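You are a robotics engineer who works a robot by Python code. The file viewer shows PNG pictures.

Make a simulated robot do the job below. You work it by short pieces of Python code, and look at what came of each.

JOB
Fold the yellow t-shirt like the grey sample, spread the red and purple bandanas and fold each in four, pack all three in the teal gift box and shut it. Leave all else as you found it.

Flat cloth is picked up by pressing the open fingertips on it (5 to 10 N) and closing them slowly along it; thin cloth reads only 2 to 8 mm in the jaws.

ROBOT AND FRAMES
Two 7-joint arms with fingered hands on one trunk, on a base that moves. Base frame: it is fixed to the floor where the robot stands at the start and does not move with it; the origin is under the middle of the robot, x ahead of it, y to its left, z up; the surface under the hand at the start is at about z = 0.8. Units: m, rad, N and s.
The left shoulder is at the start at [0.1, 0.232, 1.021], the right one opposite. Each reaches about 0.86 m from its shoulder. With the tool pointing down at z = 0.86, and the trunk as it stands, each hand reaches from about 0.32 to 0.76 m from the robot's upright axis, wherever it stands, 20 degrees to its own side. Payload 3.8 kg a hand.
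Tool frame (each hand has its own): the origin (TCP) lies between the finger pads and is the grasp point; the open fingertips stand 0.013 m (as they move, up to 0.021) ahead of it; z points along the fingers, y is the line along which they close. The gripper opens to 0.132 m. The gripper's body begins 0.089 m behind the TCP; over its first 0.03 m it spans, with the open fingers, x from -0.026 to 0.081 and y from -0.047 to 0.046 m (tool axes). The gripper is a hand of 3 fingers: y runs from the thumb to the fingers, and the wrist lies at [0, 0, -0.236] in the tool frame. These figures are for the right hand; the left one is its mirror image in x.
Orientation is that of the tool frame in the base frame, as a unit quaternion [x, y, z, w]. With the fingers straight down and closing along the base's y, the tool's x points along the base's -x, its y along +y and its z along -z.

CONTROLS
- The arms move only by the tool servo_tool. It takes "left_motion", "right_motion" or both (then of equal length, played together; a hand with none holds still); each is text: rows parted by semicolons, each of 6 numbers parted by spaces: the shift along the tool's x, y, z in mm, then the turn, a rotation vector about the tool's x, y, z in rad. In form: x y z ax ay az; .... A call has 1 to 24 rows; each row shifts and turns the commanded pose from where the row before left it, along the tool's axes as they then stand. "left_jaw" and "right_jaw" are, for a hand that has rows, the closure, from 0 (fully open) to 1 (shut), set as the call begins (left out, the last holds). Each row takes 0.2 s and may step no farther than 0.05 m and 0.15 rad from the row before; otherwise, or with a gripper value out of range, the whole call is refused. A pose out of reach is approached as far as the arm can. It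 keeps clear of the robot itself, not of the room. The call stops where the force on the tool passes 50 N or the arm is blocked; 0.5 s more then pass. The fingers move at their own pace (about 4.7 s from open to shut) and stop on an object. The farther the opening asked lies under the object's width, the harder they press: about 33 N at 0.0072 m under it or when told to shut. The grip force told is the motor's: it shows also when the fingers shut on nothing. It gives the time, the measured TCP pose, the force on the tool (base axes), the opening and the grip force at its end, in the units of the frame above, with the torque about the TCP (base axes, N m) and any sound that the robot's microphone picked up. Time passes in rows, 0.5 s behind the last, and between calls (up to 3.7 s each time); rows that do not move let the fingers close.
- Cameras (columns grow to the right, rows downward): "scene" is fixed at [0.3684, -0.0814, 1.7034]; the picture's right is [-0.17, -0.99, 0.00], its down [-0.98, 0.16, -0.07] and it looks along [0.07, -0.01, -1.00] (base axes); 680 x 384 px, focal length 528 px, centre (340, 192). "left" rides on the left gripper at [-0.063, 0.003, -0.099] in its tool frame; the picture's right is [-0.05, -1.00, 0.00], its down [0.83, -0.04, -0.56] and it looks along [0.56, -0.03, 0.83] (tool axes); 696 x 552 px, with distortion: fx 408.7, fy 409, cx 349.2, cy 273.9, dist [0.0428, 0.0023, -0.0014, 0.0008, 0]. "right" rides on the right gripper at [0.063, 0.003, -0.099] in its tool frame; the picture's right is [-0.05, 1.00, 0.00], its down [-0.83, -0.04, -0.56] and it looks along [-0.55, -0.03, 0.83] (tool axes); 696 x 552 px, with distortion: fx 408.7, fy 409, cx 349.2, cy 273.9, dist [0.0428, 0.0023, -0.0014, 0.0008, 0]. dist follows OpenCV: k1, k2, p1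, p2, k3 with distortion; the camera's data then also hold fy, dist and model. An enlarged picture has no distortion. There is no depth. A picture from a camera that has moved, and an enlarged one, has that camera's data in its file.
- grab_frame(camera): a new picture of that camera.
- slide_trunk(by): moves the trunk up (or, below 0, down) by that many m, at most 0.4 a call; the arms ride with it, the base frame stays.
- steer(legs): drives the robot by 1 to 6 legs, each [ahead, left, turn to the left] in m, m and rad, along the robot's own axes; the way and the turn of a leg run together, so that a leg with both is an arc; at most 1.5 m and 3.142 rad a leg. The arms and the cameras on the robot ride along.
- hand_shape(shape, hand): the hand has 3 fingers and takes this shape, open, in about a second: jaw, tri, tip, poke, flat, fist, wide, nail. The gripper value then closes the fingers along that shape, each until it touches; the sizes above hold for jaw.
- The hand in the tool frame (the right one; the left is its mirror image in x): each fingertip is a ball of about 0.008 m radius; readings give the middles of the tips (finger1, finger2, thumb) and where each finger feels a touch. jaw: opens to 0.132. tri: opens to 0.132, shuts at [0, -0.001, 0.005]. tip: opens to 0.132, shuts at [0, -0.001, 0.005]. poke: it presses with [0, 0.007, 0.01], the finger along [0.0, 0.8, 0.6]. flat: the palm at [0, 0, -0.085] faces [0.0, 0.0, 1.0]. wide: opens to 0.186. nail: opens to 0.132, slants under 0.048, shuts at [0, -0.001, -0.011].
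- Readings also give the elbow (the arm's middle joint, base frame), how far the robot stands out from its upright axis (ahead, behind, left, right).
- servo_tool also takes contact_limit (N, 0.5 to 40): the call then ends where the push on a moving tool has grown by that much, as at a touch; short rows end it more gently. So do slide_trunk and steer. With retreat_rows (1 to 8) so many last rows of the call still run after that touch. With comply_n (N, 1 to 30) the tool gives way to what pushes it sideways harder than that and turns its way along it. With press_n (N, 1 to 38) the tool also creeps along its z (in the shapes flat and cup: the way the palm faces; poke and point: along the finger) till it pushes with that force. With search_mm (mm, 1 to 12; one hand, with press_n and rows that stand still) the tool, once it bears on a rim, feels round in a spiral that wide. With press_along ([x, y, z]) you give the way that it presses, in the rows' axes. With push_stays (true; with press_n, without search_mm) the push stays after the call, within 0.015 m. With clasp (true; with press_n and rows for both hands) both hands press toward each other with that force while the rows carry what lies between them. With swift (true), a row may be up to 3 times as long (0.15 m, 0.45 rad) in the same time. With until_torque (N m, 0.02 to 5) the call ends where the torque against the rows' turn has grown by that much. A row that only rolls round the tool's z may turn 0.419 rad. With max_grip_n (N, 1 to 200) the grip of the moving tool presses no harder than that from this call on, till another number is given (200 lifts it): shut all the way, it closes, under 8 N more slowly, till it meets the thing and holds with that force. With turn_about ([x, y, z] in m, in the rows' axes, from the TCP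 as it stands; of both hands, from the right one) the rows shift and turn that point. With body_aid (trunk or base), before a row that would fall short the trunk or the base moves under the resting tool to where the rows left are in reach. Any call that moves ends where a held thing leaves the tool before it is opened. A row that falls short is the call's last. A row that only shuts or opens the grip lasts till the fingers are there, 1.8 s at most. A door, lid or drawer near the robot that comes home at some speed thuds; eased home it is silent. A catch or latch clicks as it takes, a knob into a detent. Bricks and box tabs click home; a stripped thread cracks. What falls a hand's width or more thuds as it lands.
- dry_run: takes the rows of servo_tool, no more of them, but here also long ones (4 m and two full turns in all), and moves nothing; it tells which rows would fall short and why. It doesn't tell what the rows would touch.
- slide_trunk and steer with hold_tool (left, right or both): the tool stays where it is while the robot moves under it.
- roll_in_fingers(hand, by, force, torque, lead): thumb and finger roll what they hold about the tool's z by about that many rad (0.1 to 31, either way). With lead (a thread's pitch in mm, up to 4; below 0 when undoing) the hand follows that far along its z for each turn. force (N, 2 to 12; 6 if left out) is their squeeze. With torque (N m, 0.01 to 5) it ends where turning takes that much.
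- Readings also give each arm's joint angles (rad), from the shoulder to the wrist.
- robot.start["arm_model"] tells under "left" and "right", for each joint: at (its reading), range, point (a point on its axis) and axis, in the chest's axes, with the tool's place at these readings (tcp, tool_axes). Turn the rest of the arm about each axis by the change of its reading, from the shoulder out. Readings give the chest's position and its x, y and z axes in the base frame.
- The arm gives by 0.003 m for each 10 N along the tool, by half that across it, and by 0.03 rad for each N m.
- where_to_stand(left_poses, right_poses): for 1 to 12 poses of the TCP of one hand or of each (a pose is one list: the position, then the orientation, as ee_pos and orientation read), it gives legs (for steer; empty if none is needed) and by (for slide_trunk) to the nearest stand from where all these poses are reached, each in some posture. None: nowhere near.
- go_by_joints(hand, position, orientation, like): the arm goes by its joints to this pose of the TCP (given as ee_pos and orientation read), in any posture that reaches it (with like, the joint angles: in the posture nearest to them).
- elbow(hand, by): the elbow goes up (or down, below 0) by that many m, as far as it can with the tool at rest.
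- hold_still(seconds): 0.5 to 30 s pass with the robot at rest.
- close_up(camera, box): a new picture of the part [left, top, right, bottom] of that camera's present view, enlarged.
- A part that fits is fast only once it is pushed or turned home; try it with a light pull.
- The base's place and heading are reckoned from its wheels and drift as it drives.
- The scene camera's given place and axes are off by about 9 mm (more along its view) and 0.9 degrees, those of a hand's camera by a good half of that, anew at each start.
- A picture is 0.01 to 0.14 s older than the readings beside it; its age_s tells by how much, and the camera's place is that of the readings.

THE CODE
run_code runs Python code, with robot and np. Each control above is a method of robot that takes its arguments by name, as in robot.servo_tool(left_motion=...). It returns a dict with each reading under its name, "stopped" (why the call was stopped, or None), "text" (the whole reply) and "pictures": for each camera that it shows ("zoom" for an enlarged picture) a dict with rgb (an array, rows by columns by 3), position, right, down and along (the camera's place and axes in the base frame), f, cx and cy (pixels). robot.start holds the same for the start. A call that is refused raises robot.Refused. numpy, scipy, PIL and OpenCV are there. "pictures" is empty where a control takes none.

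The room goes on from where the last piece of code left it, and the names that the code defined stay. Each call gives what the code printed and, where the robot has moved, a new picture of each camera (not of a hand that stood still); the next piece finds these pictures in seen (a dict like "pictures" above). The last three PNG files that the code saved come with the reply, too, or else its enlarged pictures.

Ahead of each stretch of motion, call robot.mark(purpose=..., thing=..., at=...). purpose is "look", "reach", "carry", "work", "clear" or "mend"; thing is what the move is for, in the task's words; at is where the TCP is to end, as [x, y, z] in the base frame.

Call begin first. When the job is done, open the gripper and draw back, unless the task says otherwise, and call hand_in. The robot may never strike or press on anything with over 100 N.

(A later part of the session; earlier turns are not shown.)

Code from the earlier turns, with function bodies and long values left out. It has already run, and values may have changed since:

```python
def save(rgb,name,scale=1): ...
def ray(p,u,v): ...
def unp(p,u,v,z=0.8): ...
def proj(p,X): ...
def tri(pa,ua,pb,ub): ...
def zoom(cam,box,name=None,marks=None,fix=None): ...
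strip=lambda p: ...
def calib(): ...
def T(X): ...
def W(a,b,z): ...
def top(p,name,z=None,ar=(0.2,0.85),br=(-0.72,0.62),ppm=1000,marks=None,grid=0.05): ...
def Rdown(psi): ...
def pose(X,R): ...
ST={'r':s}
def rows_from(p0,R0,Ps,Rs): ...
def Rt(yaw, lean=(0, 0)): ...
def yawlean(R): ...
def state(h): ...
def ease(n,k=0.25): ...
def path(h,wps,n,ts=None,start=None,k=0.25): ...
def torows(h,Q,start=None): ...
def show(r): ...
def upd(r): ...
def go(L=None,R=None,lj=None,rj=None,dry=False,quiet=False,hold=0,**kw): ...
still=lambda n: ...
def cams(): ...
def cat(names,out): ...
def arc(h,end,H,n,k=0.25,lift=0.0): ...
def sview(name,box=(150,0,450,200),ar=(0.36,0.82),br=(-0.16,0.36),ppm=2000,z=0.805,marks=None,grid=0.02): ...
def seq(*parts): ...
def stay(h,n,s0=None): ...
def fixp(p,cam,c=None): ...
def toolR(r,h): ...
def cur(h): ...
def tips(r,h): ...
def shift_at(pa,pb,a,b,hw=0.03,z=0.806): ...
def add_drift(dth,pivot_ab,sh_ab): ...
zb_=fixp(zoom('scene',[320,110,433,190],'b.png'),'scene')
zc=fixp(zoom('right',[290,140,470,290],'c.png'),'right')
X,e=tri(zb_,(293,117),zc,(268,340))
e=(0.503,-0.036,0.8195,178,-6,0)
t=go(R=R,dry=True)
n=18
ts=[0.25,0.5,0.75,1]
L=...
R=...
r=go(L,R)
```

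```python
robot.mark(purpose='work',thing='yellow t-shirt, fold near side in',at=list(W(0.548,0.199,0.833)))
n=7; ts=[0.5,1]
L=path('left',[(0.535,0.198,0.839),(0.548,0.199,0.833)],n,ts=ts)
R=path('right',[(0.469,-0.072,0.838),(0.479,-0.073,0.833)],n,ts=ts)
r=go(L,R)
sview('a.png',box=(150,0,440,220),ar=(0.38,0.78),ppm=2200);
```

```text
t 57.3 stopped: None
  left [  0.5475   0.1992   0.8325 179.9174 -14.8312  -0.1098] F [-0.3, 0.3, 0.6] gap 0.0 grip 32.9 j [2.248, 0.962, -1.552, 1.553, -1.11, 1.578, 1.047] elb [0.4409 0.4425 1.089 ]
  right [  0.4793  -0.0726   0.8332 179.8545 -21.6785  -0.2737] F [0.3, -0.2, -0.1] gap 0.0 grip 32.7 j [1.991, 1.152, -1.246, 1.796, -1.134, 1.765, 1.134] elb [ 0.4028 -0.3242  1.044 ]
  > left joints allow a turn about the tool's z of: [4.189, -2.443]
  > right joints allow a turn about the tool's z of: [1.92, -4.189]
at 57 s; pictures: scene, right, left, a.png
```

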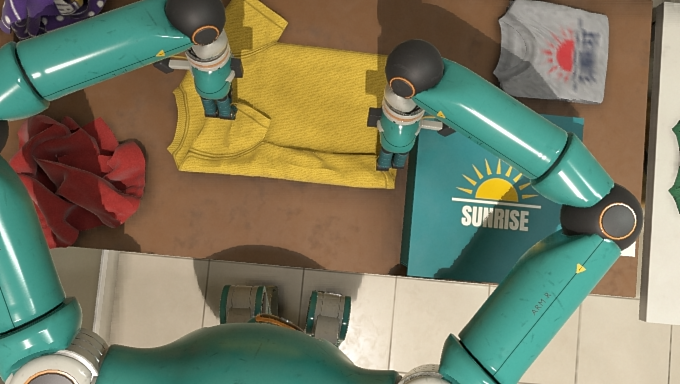

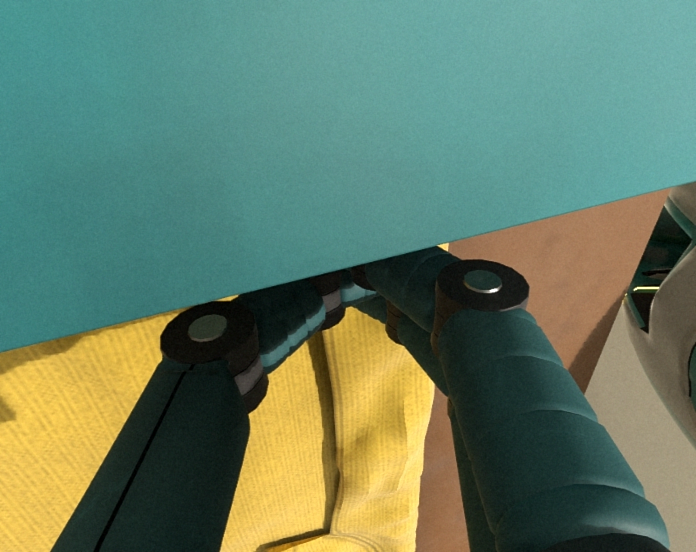

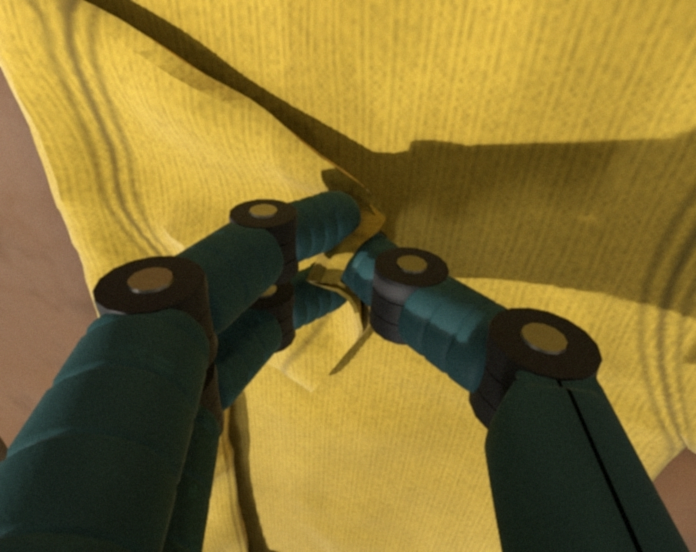

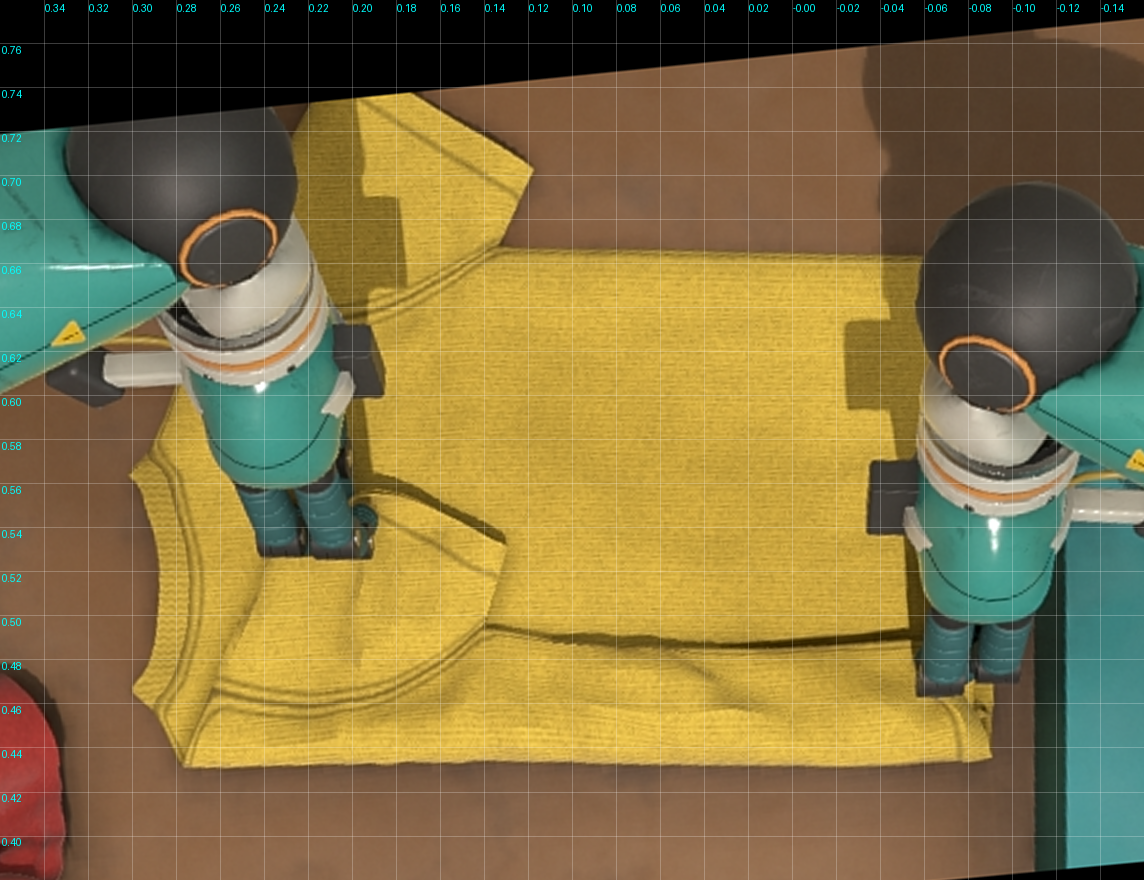

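```python
robot.mark(purpose='reach',thing='yellow t-shirt, far sleeve and hem',at=list(W(0.729,0.196,0.855)))
eL=(0.560,0.199,0.838,180,-15,0); eR=(0.491,-0.073,0.839,180,-21,0)
L=seq(path('left',[eL],5),path('left',[(0.585,0.199,0.875,180,-10,0),(0.68,0.197,0.88,180,-2,0),(0.729,0.196,0.853,180,0,0)],15,start=eL))
R=seq(path('right',[eR],5),path('right',[(0.515,-0.073,0.872,180,-14,0),(0.60,-0.073,0.875,180,-3,0),(0.645,-0.072,0.85,180,0,0)],15,start=eR))
t=go(L,R,dry=True)
def hview(h,name,hw=0.08,z=0.805,ppm=3000,C=None):
    p=fixp(robot.grab_frame(camera=h)['pictures'][h],h); s_=state(h)
    top(p,name,z=z,ar=(s_[0]-hw,s_[0]+hw),br=(s_[1]-hw,s_[1]+hw),ppm=ppm,grid=0.02,marks=T(tips(ST['r'],h))); return p
if 'every row' in t:
    r=go(L,R,lj=0.775,rj=0.775)
    hview('left','l.png');hview('right','r.png');cat(['l.png','r.png'],'b.png')
    sview('a.png',box=(150,0,440,220),ar=(0.38,0.78),ppm=2200);
```

```text
every row is in reach
left fingertips at the last pose, as now bent (base frame): [[0.753, 0.008, 0.847], [0.746, -0.015, 0.847], [0.76, -0.006, 0.848]]
right fingertips at the last pose, as now bent (base frame): [[0.609, -0.255, 0.849], [0.603, -0.228, 0.843], [0.595, -0.238, 0.85]]
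t 61.7 stopped: None
  left [  0.7295   0.1956   0.8522 179.9791  -0.4339   0.1866] F [0.0, 0.2, 0.2] gap 0.0307 grip 0.1 j [2.267, 0.585, -1.548, 0.648, -1.309, 1.611, 0.553] elb [0.4644 0.3243 1.071 ]
  right [  0.6455  -0.0718   0.8493 180.0485  -0.3431   0.117 ] F [-0.1, -0.1, 0.3] gap 0.0294 grip 0.1 j [2.086, 1.002, -1.26, 1.388, -1.466, 1.669, 0.855] elb [ 0.4283 -0.2779  1.0541]
  > left joints allow a turn about the tool's z of: [3.491, -2.443]
  > right joints allow a turn about the tool's z of: [2.094, -3.84]
at 62 s; pictures: scene, right, left, r.png, b.png, a.png
```

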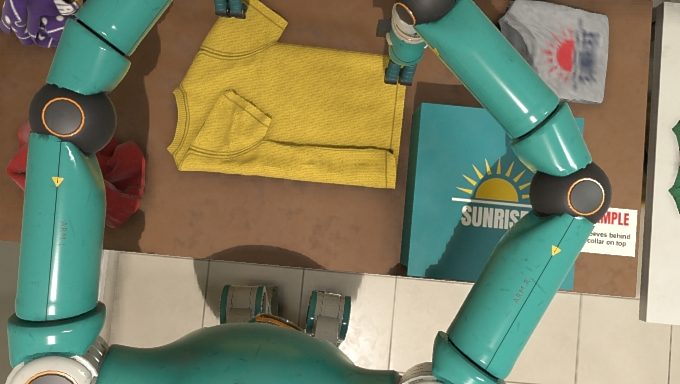

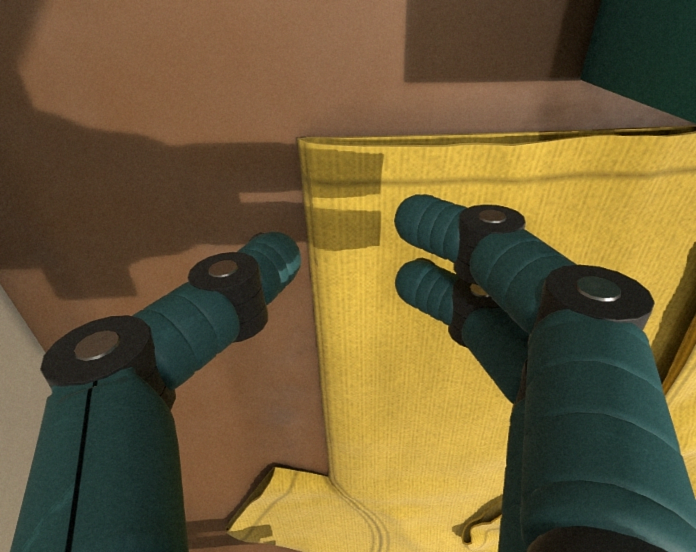

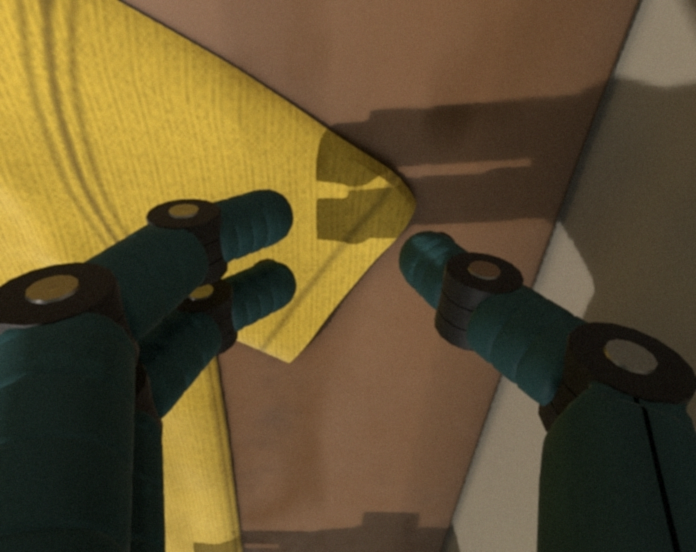

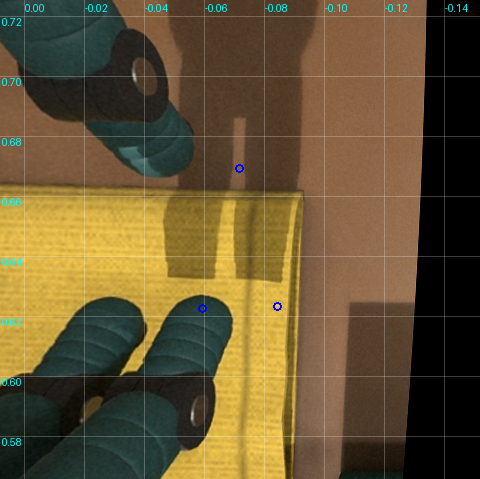

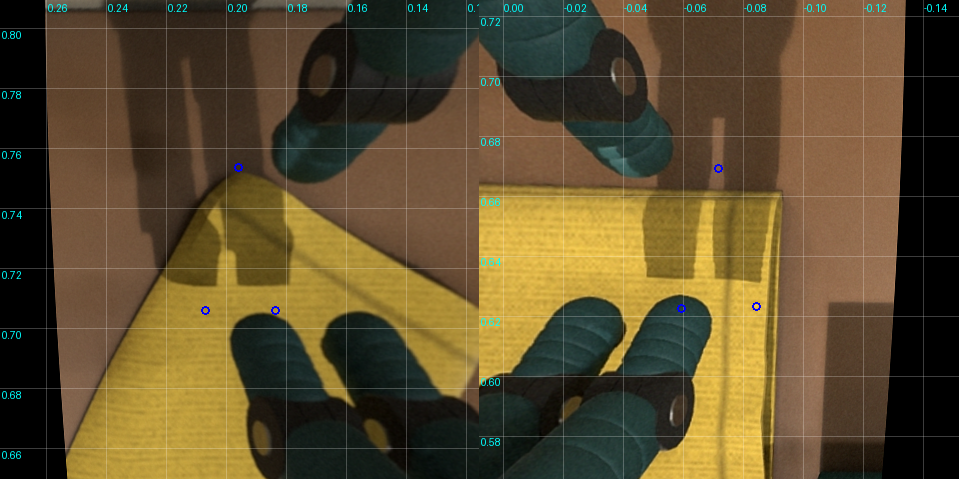

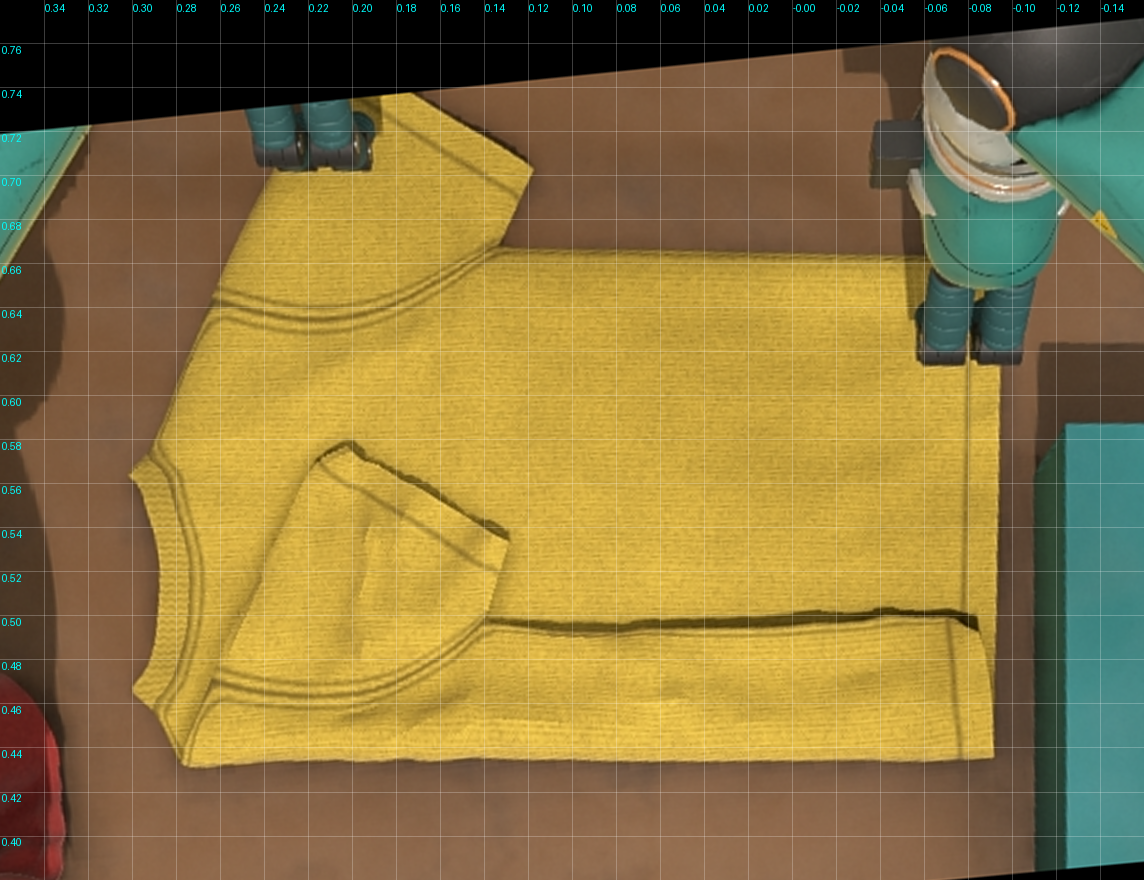

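```python
zoom('scene',[565,195,650,265],'c.png')
robot.mark(purpose='reach',thing='yellow t-shirt, far sleeve and hem',at=list(W(0.732,0.196,0.815)))
r=go('0 -1 6 0 0 0; 0 -1 6 0 0 0; 0 -1 4 0 0 0; '+still(9),'0 0 6 0 0 0; 0 0 6 0 0 0; 0 0 4 0 0 0; '+still(9),press_n=6)
if r['left_force'][2]>3 and r['right_force'][2]>3:
    robot.mark(purpose='work',thing='yellow t-shirt, pinch far edge',at=list(W(0.72,0.196,0.815)))
    rows='0 3 0 0 0 0; '*4+still(4)
    r=go(rows,rows,lj=1,rj=1,press_n=6)
```

```text
t 64.4 stopped: None
  left [  0.7316   0.1956   0.8184 180.1396  -0.5035   0.0948] F [-0.8, 0.3, 7.4] gap 0.0298 grip 0.1 j [2.215, 0.571, -1.553, 0.644, -1.321, 1.559, 0.552] elb [0.4665 0.3239 1.0529]
  right [  0.644   -0.0717   0.8133 180.1396  -0.343    0.1167] F [0.0, -0.8, 5.8] gap 0.0301 grip 0.1 j [2.025, 0.997, -1.274, 1.41, -1.501, 1.607, 0.862] elb [ 0.4293 -0.2808  1.0371]
  > left joints allow a turn about the tool's z of: [3.491, -2.443]
  > right joints allow a turn about the tool's z of: [2.094, -3.84]
t 66.5 stopped: None
  left [  0.7197   0.1955   0.8194 180.1396  -0.2737   0.2079] F [-1.1, 0.4, 5.8] gap 0.0 grip 33.0 j [2.218, 0.635, -1.553, 0.792, -1.325, 1.539, 0.634] elb [0.4664 0.3448 1.059 ]
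  right [  0.6325  -0.0711   0.8137 180.1396  -0.1825   0.1386] F [-0.9, 0.2, 6.5] gap 0.0 grip 32.9 j [2.018, 1.023, -1.267, 1.475, -1.497, 1.604, 0.901] elb [ 0.4252 -0.2892  1.0378]
  > left joints allow a turn about the tool's z of: [3.665, -2.443]
  > right joints allow a turn about the tool's z of: [2.094, -3.84]
at 67 s; pictures: scene, right, left, c.png
```

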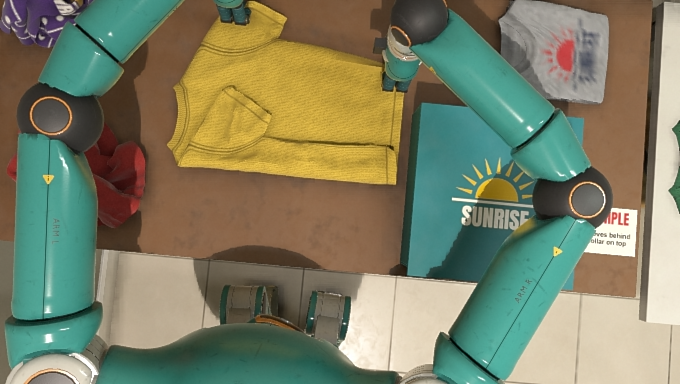

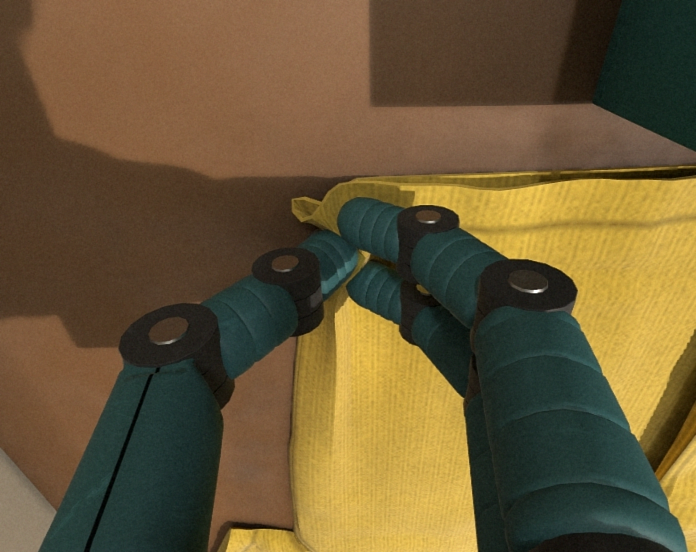

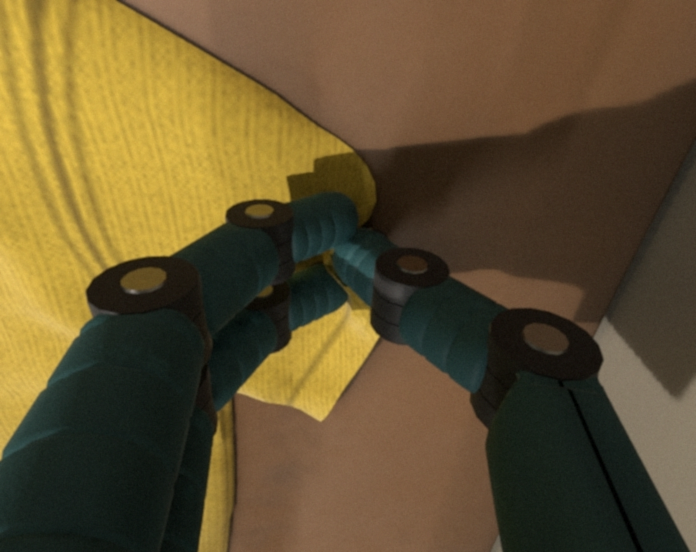

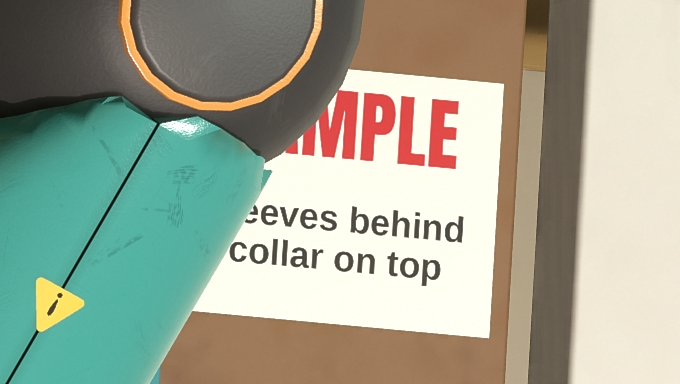

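```python
robot.mark(purpose='work',thing='yellow t-shirt, fold far side in',at=list(W(0.49,0.196,0.84)))
n=8; ts=[0.5,1]
L=path('left',[(0.708,0.196,0.85),(0.675,0.196,0.88)],n,ts=ts)
R=path('right',[(0.629,-0.071,0.828),(0.618,-0.071,0.84)],n,ts=ts)
r=go(L,R)
sview('a.png',box=(150,0,440,220),ar=(0.38,0.78),ppm=2200);
```

```text
t 68.8 stopped: None
  left [  0.6747   0.1964   0.8764 180.0485  -0.1825   0.1388] F [-0.1, 0.4, 0.1] gap 0.0 grip 32.8 j [2.307, 0.803, -1.522, 1.121, -1.295, 1.597, 0.817] elb [0.4524 0.3906 1.0992]
  right [  0.6177  -0.0719   0.8374 180.0485  -0.1825   0.1388] F [0.2, 0.0, 0.0] gap 0.0 grip 33.1 j [2.046, 1.061, -1.246, 1.543, -1.468, 1.644, 0.942] elb [ 0.4192 -0.2969  1.0489]
  > left joints allow a turn about the tool's z of: [3.84, -2.269]
  > right joints allow a turn about the tool's z of: [2.094, -3.84]
at 69 s; pictures: scene, right, left, a.png
```

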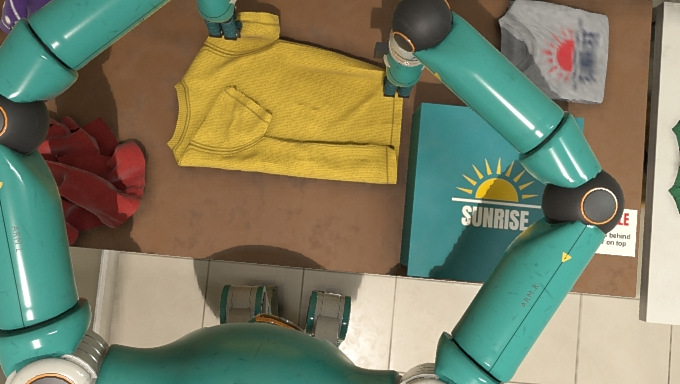

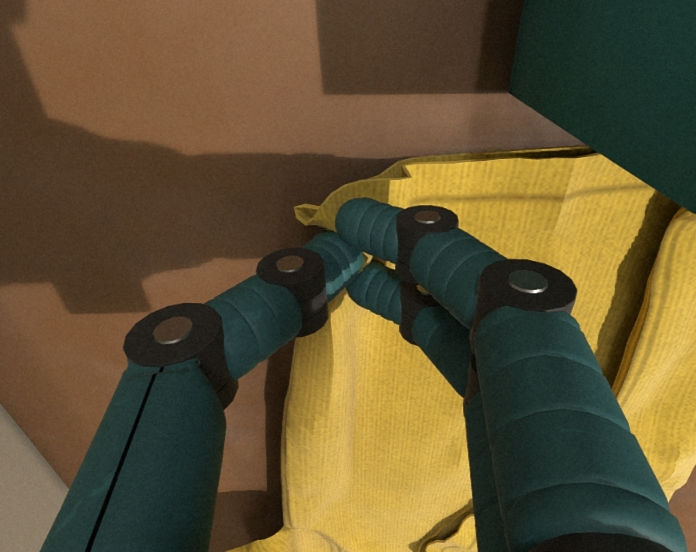

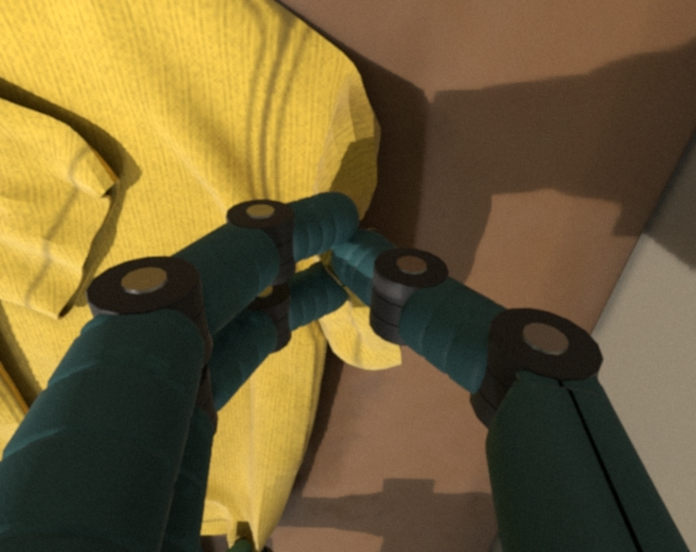

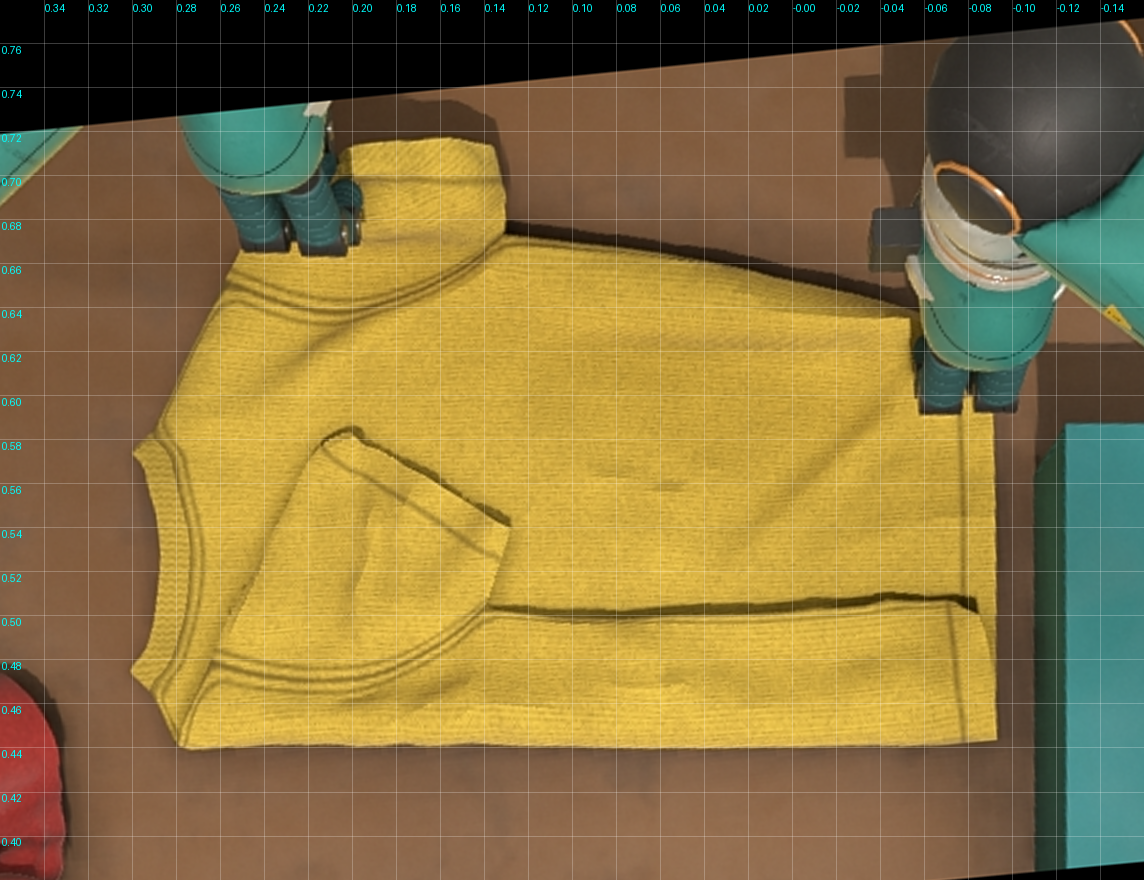

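```python
n=14; ts=[0.33,0.66,1]
L=path('left',[(0.62,0.196,0.893,180,5,0),(0.565,0.197,0.878,180,12,0),(0.522,0.198,0.845,180,20,0)],n,ts=ts)
R=path('right',[(0.608,-0.072,0.841,180,9,0),(0.599,-0.072,0.839,180,18,0),(0.592,-0.073,0.835,180,25,0)],n,ts=ts)
r=go(L,R)
sview('a.png',box=(150,0,440,220),ar=(0.38,0.78),ppm=2200);
```

```text
t 72.0 stopped: None
  left [  0.5224   0.1986   0.8442 179.736   19.7204  -0.0067] F [0.0, 0.0, -0.4] gap 0.0 grip 32.7 j [2.342, 1.143, -1.557, 2.218, -1.677, 1.374, 1.613] elb [0.4087 0.4886 1.119 ]
  right [  0.5924  -0.0723   0.8339 180.1869  24.9223   0.3648] F [0.2, -0.1, 0.1] gap 0.0 grip 32.7 j [1.972, 1.267, -1.234, 2.103, -1.869, 1.435, 1.314] elb [ 0.3789 -0.3523  1.0491]
  > left joints allow a turn about the tool's z of: [4.538, -1.396]
  > right joints allow a turn about the tool's z of: [1.745, -4.363]
at 72 s; pictures: scene, right, left, a.png
```

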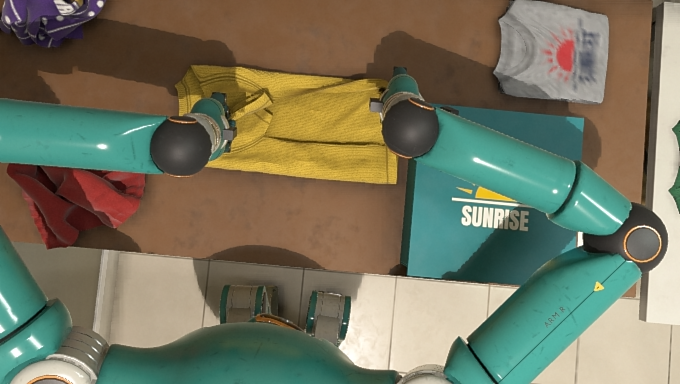

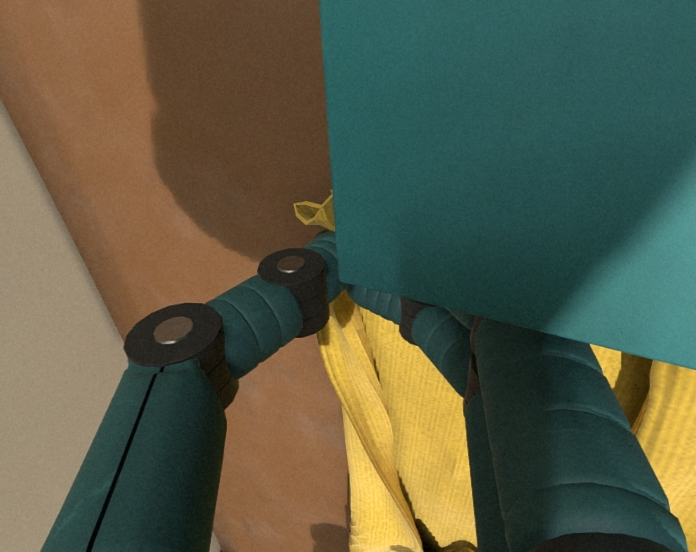

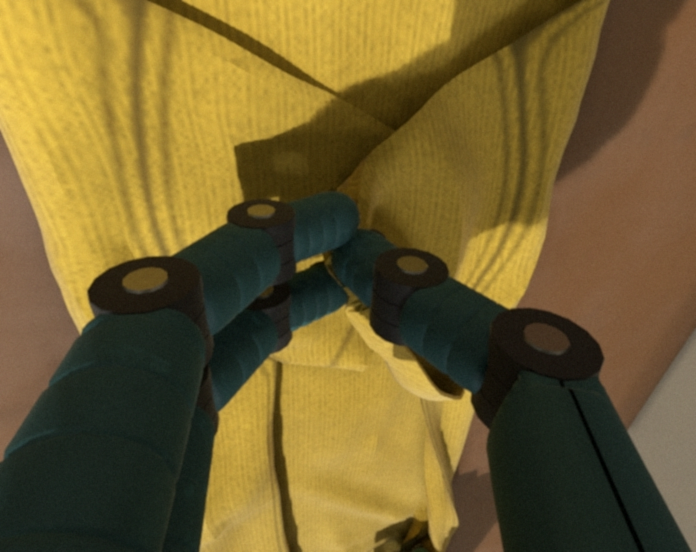

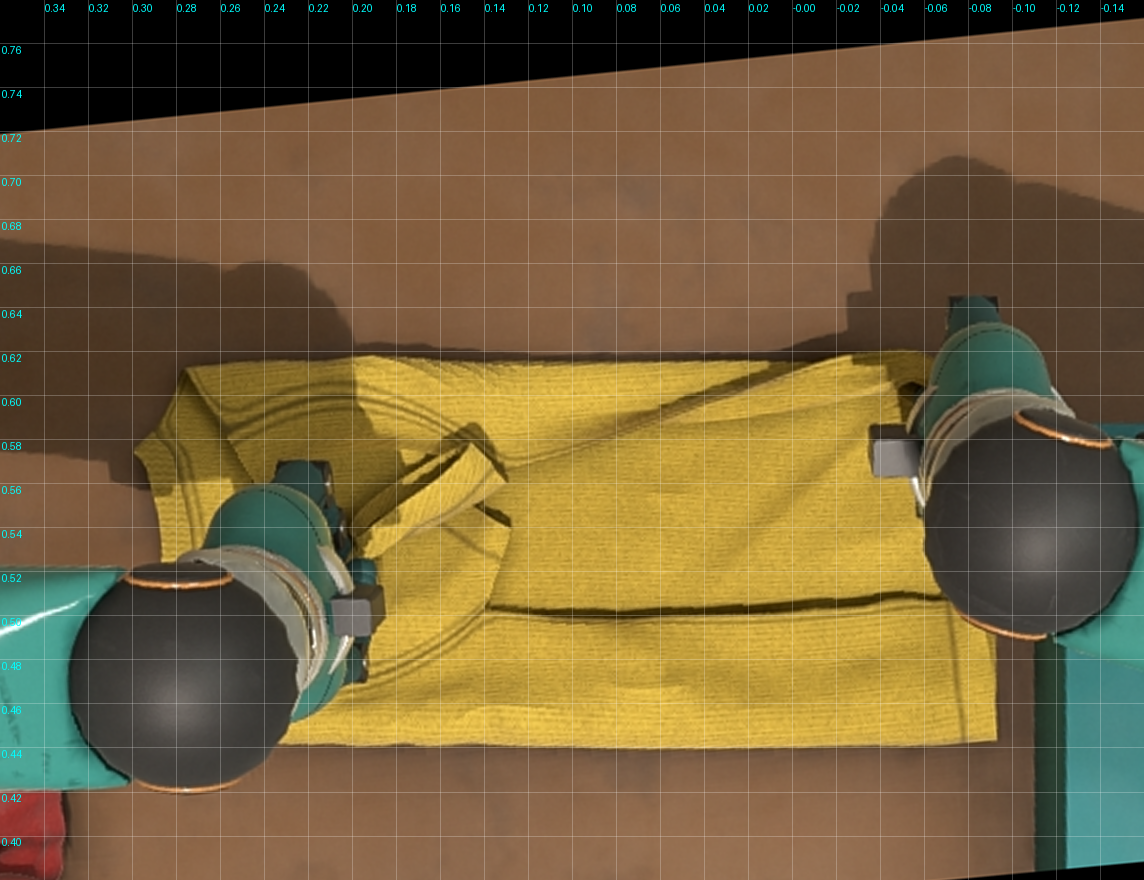

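```python
n=7; ts=[0.5,1]
L=path('left',[(0.514,0.198,0.845,180,23,0),(0.506,0.199,0.841,180,26,0)],n,ts=ts)
R=path('right',[(0.580,-0.073,0.837,180,28,0),(0.568,-0.074,0.834,180,31,0)],n,ts=ts)
r=go(L,R)
sview('a.png',box=(150,0,440,220),ar=(0.38,0.78),ppm=2200);
```

```text
t 77.8 stopped: None
  left [  0.5061   0.1984   0.8406 180.1428  26.0435   0.2566] F [-0.2, -0.2, -0.6] gap 0.0 grip 32.9 j [2.361, 1.136, -1.595, 2.358, -1.822, 1.395, 1.791] elb [0.4085 0.4854 1.123 ]
  right [  0.5681  -0.0742   0.8346 179.9865  30.9363  -0.5335] F [0.2, 0.2, -0.2] gap 0.0 grip 32.9 j [1.967, 1.312, -1.26, 2.279, -2.002, 1.447, 1.464] elb [ 0.3686 -0.3633  1.052 ]
  > left joints allow a turn about the tool's z of: [4.887, -1.222]
  > right joints allow a turn about the tool's z of: [1.571, -4.538]
at 78 s; pictures: scene, right, left, a.png
```

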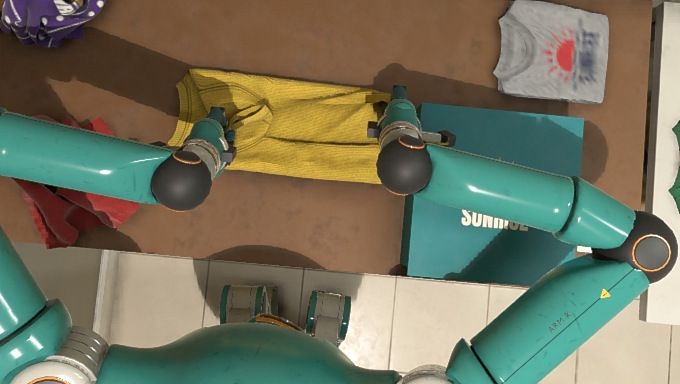

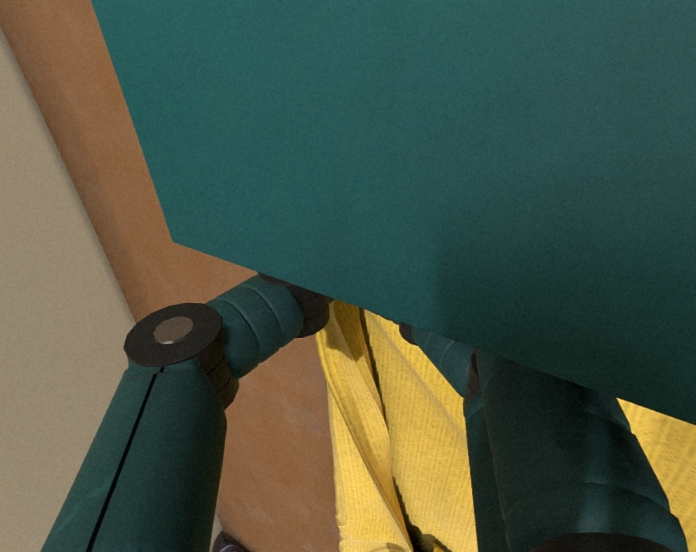

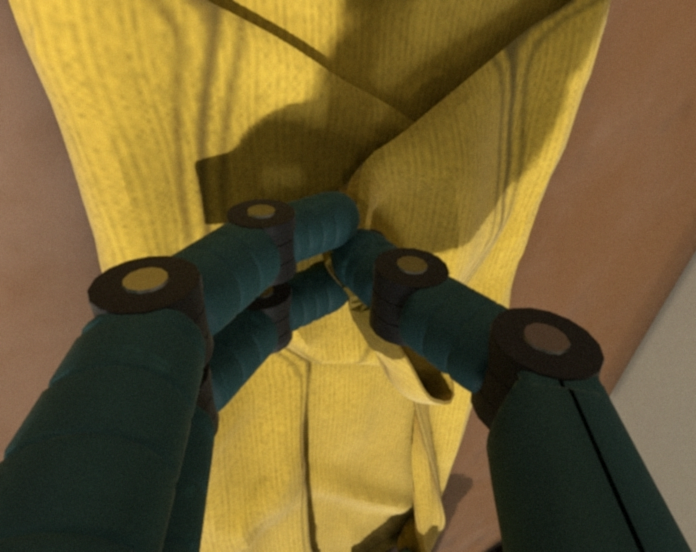

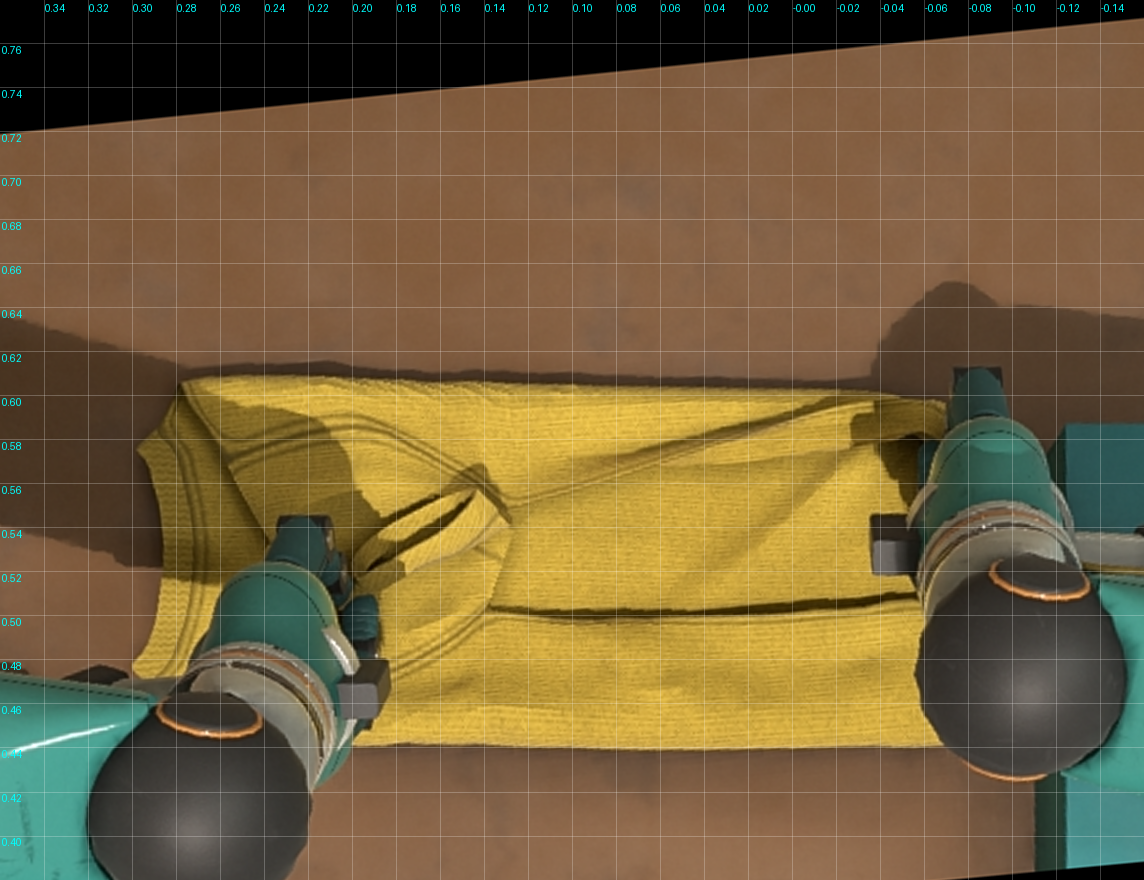

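```python
robot.mark(purpose='clear',thing='yellow t-shirt, far side',at=list(W(0.47,0.25,0.90)))
eL=(0.494,0.199,0.844,180,19,0); eR=(0.556,-0.073,0.838,180,25,0)
L=seq(path('left',[eL],5),path('left',[(0.475,0.203,0.856,178,10,0),(0.46,0.23,0.885,165,2,0),(0.455,0.262,0.90,150,0,0)],12,start=eL))
R=seq(path('right',[eR],5),path('right',[(0.538,-0.07,0.852,180,15,0),(0.53,-0.06,0.89,182,4,0),(0.54,-0.04,0.915,190,0,0)],12,start=eR))
t=go(L,R,dry=True)
if 'every row' in t:
    r=go(L,R,lj=0.745,rj=0.745)
    sview('a.png',box=(150,0,440,220),ar=(0.38,0.78),ppm=2200);
```

```text
every row is in reach
left fingertips at the last pose, as now bent (base frame): [[0.513, 0.144, 0.894], [0.495, 0.128, 0.895], [0.511, 0.129, 0.896]]
right fingertips at the last pose, as now bent (base frame): [[0.504, -0.194, 0.91], [0.505, -0.17, 0.91], [0.513, -0.183, 0.911]]
t 82.1 stopped: None
  left [  0.4548   0.2624   0.9001 149.9319   0.1606  -0.0207] F [-0.1, 0.0, 0.2] gap 0.0349 grip 0.1 j [2.382, 1.37, -1.436, 2.187, -1.182, 1.545, 0.81] elb [0.3595 0.5436 1.1321]
  right [  0.5405  -0.0406   0.9148 190.1469   0.3413   0.3266] F [0.2, -0.2, 0.0] gap 0.0349 grip 0.0 j [2.173, 1.124, -1.166, 1.806, -1.318, 1.751, 1.03] elb [ 0.4068 -0.3053  1.088 ]
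  > left joints allow a turn about the tool's z of: [3.84, -2.269]
  > right joints allow a turn about the tool's z of: [1.92, -4.014]
at 82 s; pictures: scene, right, left, a.png
```

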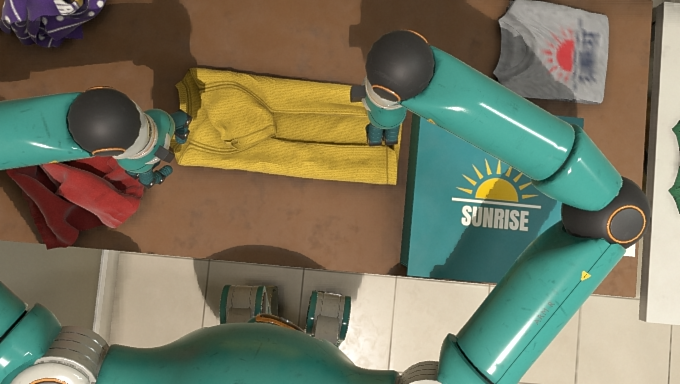

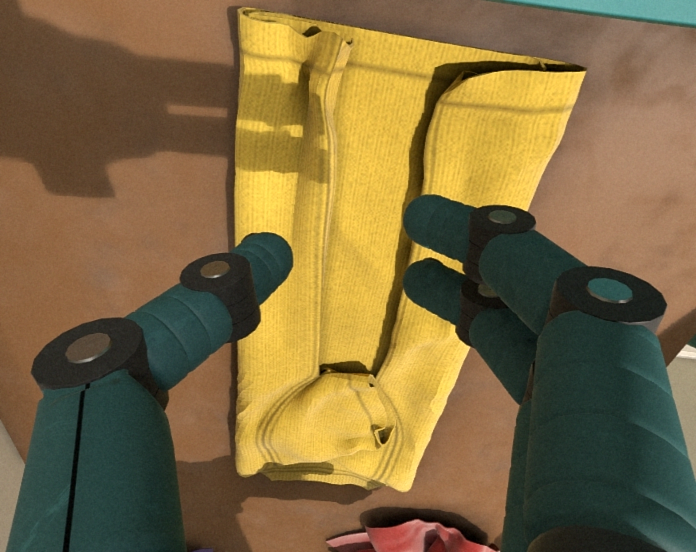

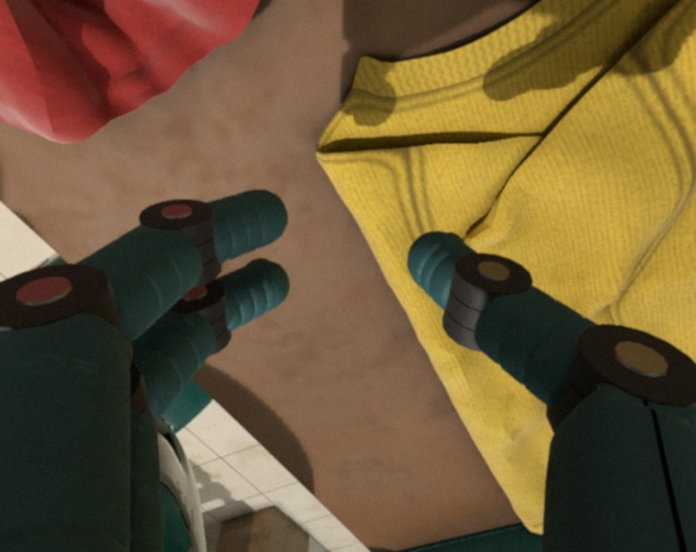

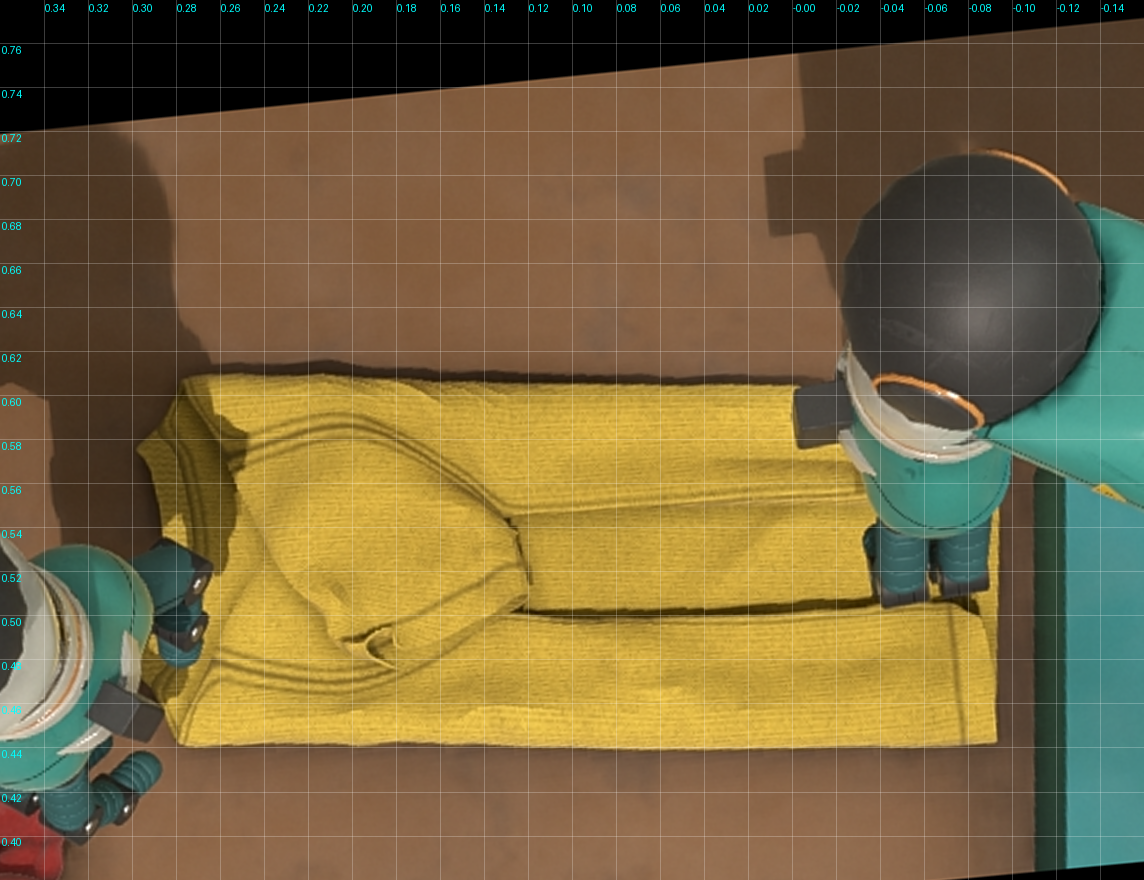

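```python
def test(Lw,Rw):
    f=lambda h,Ws: None if Ws is None else torows(h,np.array([list(w)+[0]*(6-len(w)) for w in Ws],float))
    a={k:v for k,v in (('left_motion',f('left',Lw)),('right_motion',f('right',Rw))) if v}
    t=robot.dry_run(**a)['text']; print('\n'.join(l for l in t.split('\n') if 'fingertips' not in l)); print('--')
for yl,yr,ll in((135,225,0),(135,225,-8),(120,240,-8)):
    print(yl,yr,ll)
    test([(0.455,0.262,0.86,yl,ll,0),(0.455,0.262,0.815,yl,ll,0),(0.46,0.22,0.90,yl,ll,0),(0.46,0.12,0.93,yl,ll,0),(0.46,0.03,0.89,yl,ll,0),(0.46,-0.04,0.85,yl,ll,12)],
         [(0.591,0.262,0.88,yr),(0.591,0.262,0.815,yr),(0.586,0.22,0.90,yr),(0.586,0.12,0.93,yr),(0.586,0.03,0.89,yr),(0.586,-0.04,0.85,yr,0,12)])
```

```text
135 225 0
every row is in reach
--
135 225 -8
every row is in reach
--
120 240 -8
every row is in reach
--
at 82 s; pictures: scene
```

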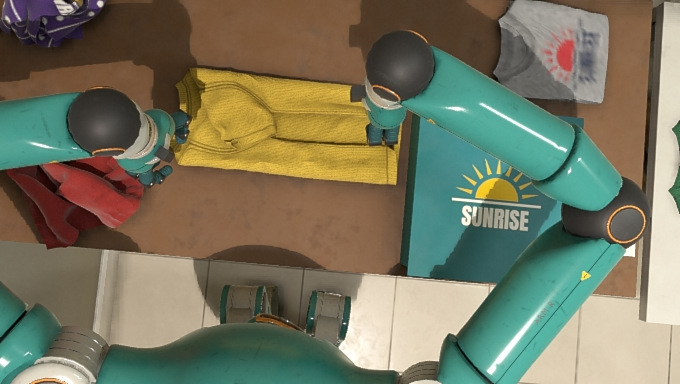

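```python
robot.mark(purpose='reach',thing='yellow t-shirt, shoulder corners',at=list(W(0.591,0.258,0.815)))
n=16
L=path('left',[(0.459,0.261,0.858,145,4.9,-3.4)],n)
R=path('right',[(0.59,0.10,0.905,205,-1,0),(0.592,0.22,0.885,213,-2,-1),(0.592,0.258,0.858,215,-2.5,-1.7)],n)
t=go(L,R,dry=True)
if 'every row' in t:
    r=go(L,R)
    hview('left','l.png',z=0.808);hview('right','r.png',z=0.808);cat(['l.png','r.png'],'b.png')
    zoom('scene',[90,0,290,170],'a.png')
```

```text
every row is in reach
left fingertips at the last pose, as now bent (base frame): [[0.505, 0.156, 0.85], [0.487, 0.141, 0.85], [0.529, 0.109, 0.857]]
right fingertips at the last pose, as now bent (base frame): [[0.619, 0.072, 0.854], [0.611, 0.094, 0.854], [0.663, 0.1, 0.852]]
t 85.7 stopped: None
  left [  0.4594   0.261    0.8588 145.2239   5.0636  -3.5773] F [0.0, 0.1, -0.2] gap 0.0349 grip 0.1 j [2.278, 1.421, -1.445, 2.297, -1.349, 1.398, 0.771] elb [0.3532 0.5596 1.1129]
  right [  0.5922   0.2579   0.8571 214.8857  -2.5426  -1.6415] F [-0.1, 0.0, -0.2] gap 0.0349 grip 0.0 j [2.358, 0.03, -1.288, 0.501, -1.473, 1.721, 0.368] elb [0.4114 0.0346 1.061 ]
  > left joints allow a turn about the tool's z of: [3.665, -2.269]
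  > right joints allow a turn about the tool's z of: [2.618, -3.316]
at 86 s; pictures: scene, right, left, r.png, b.png, a.png
```

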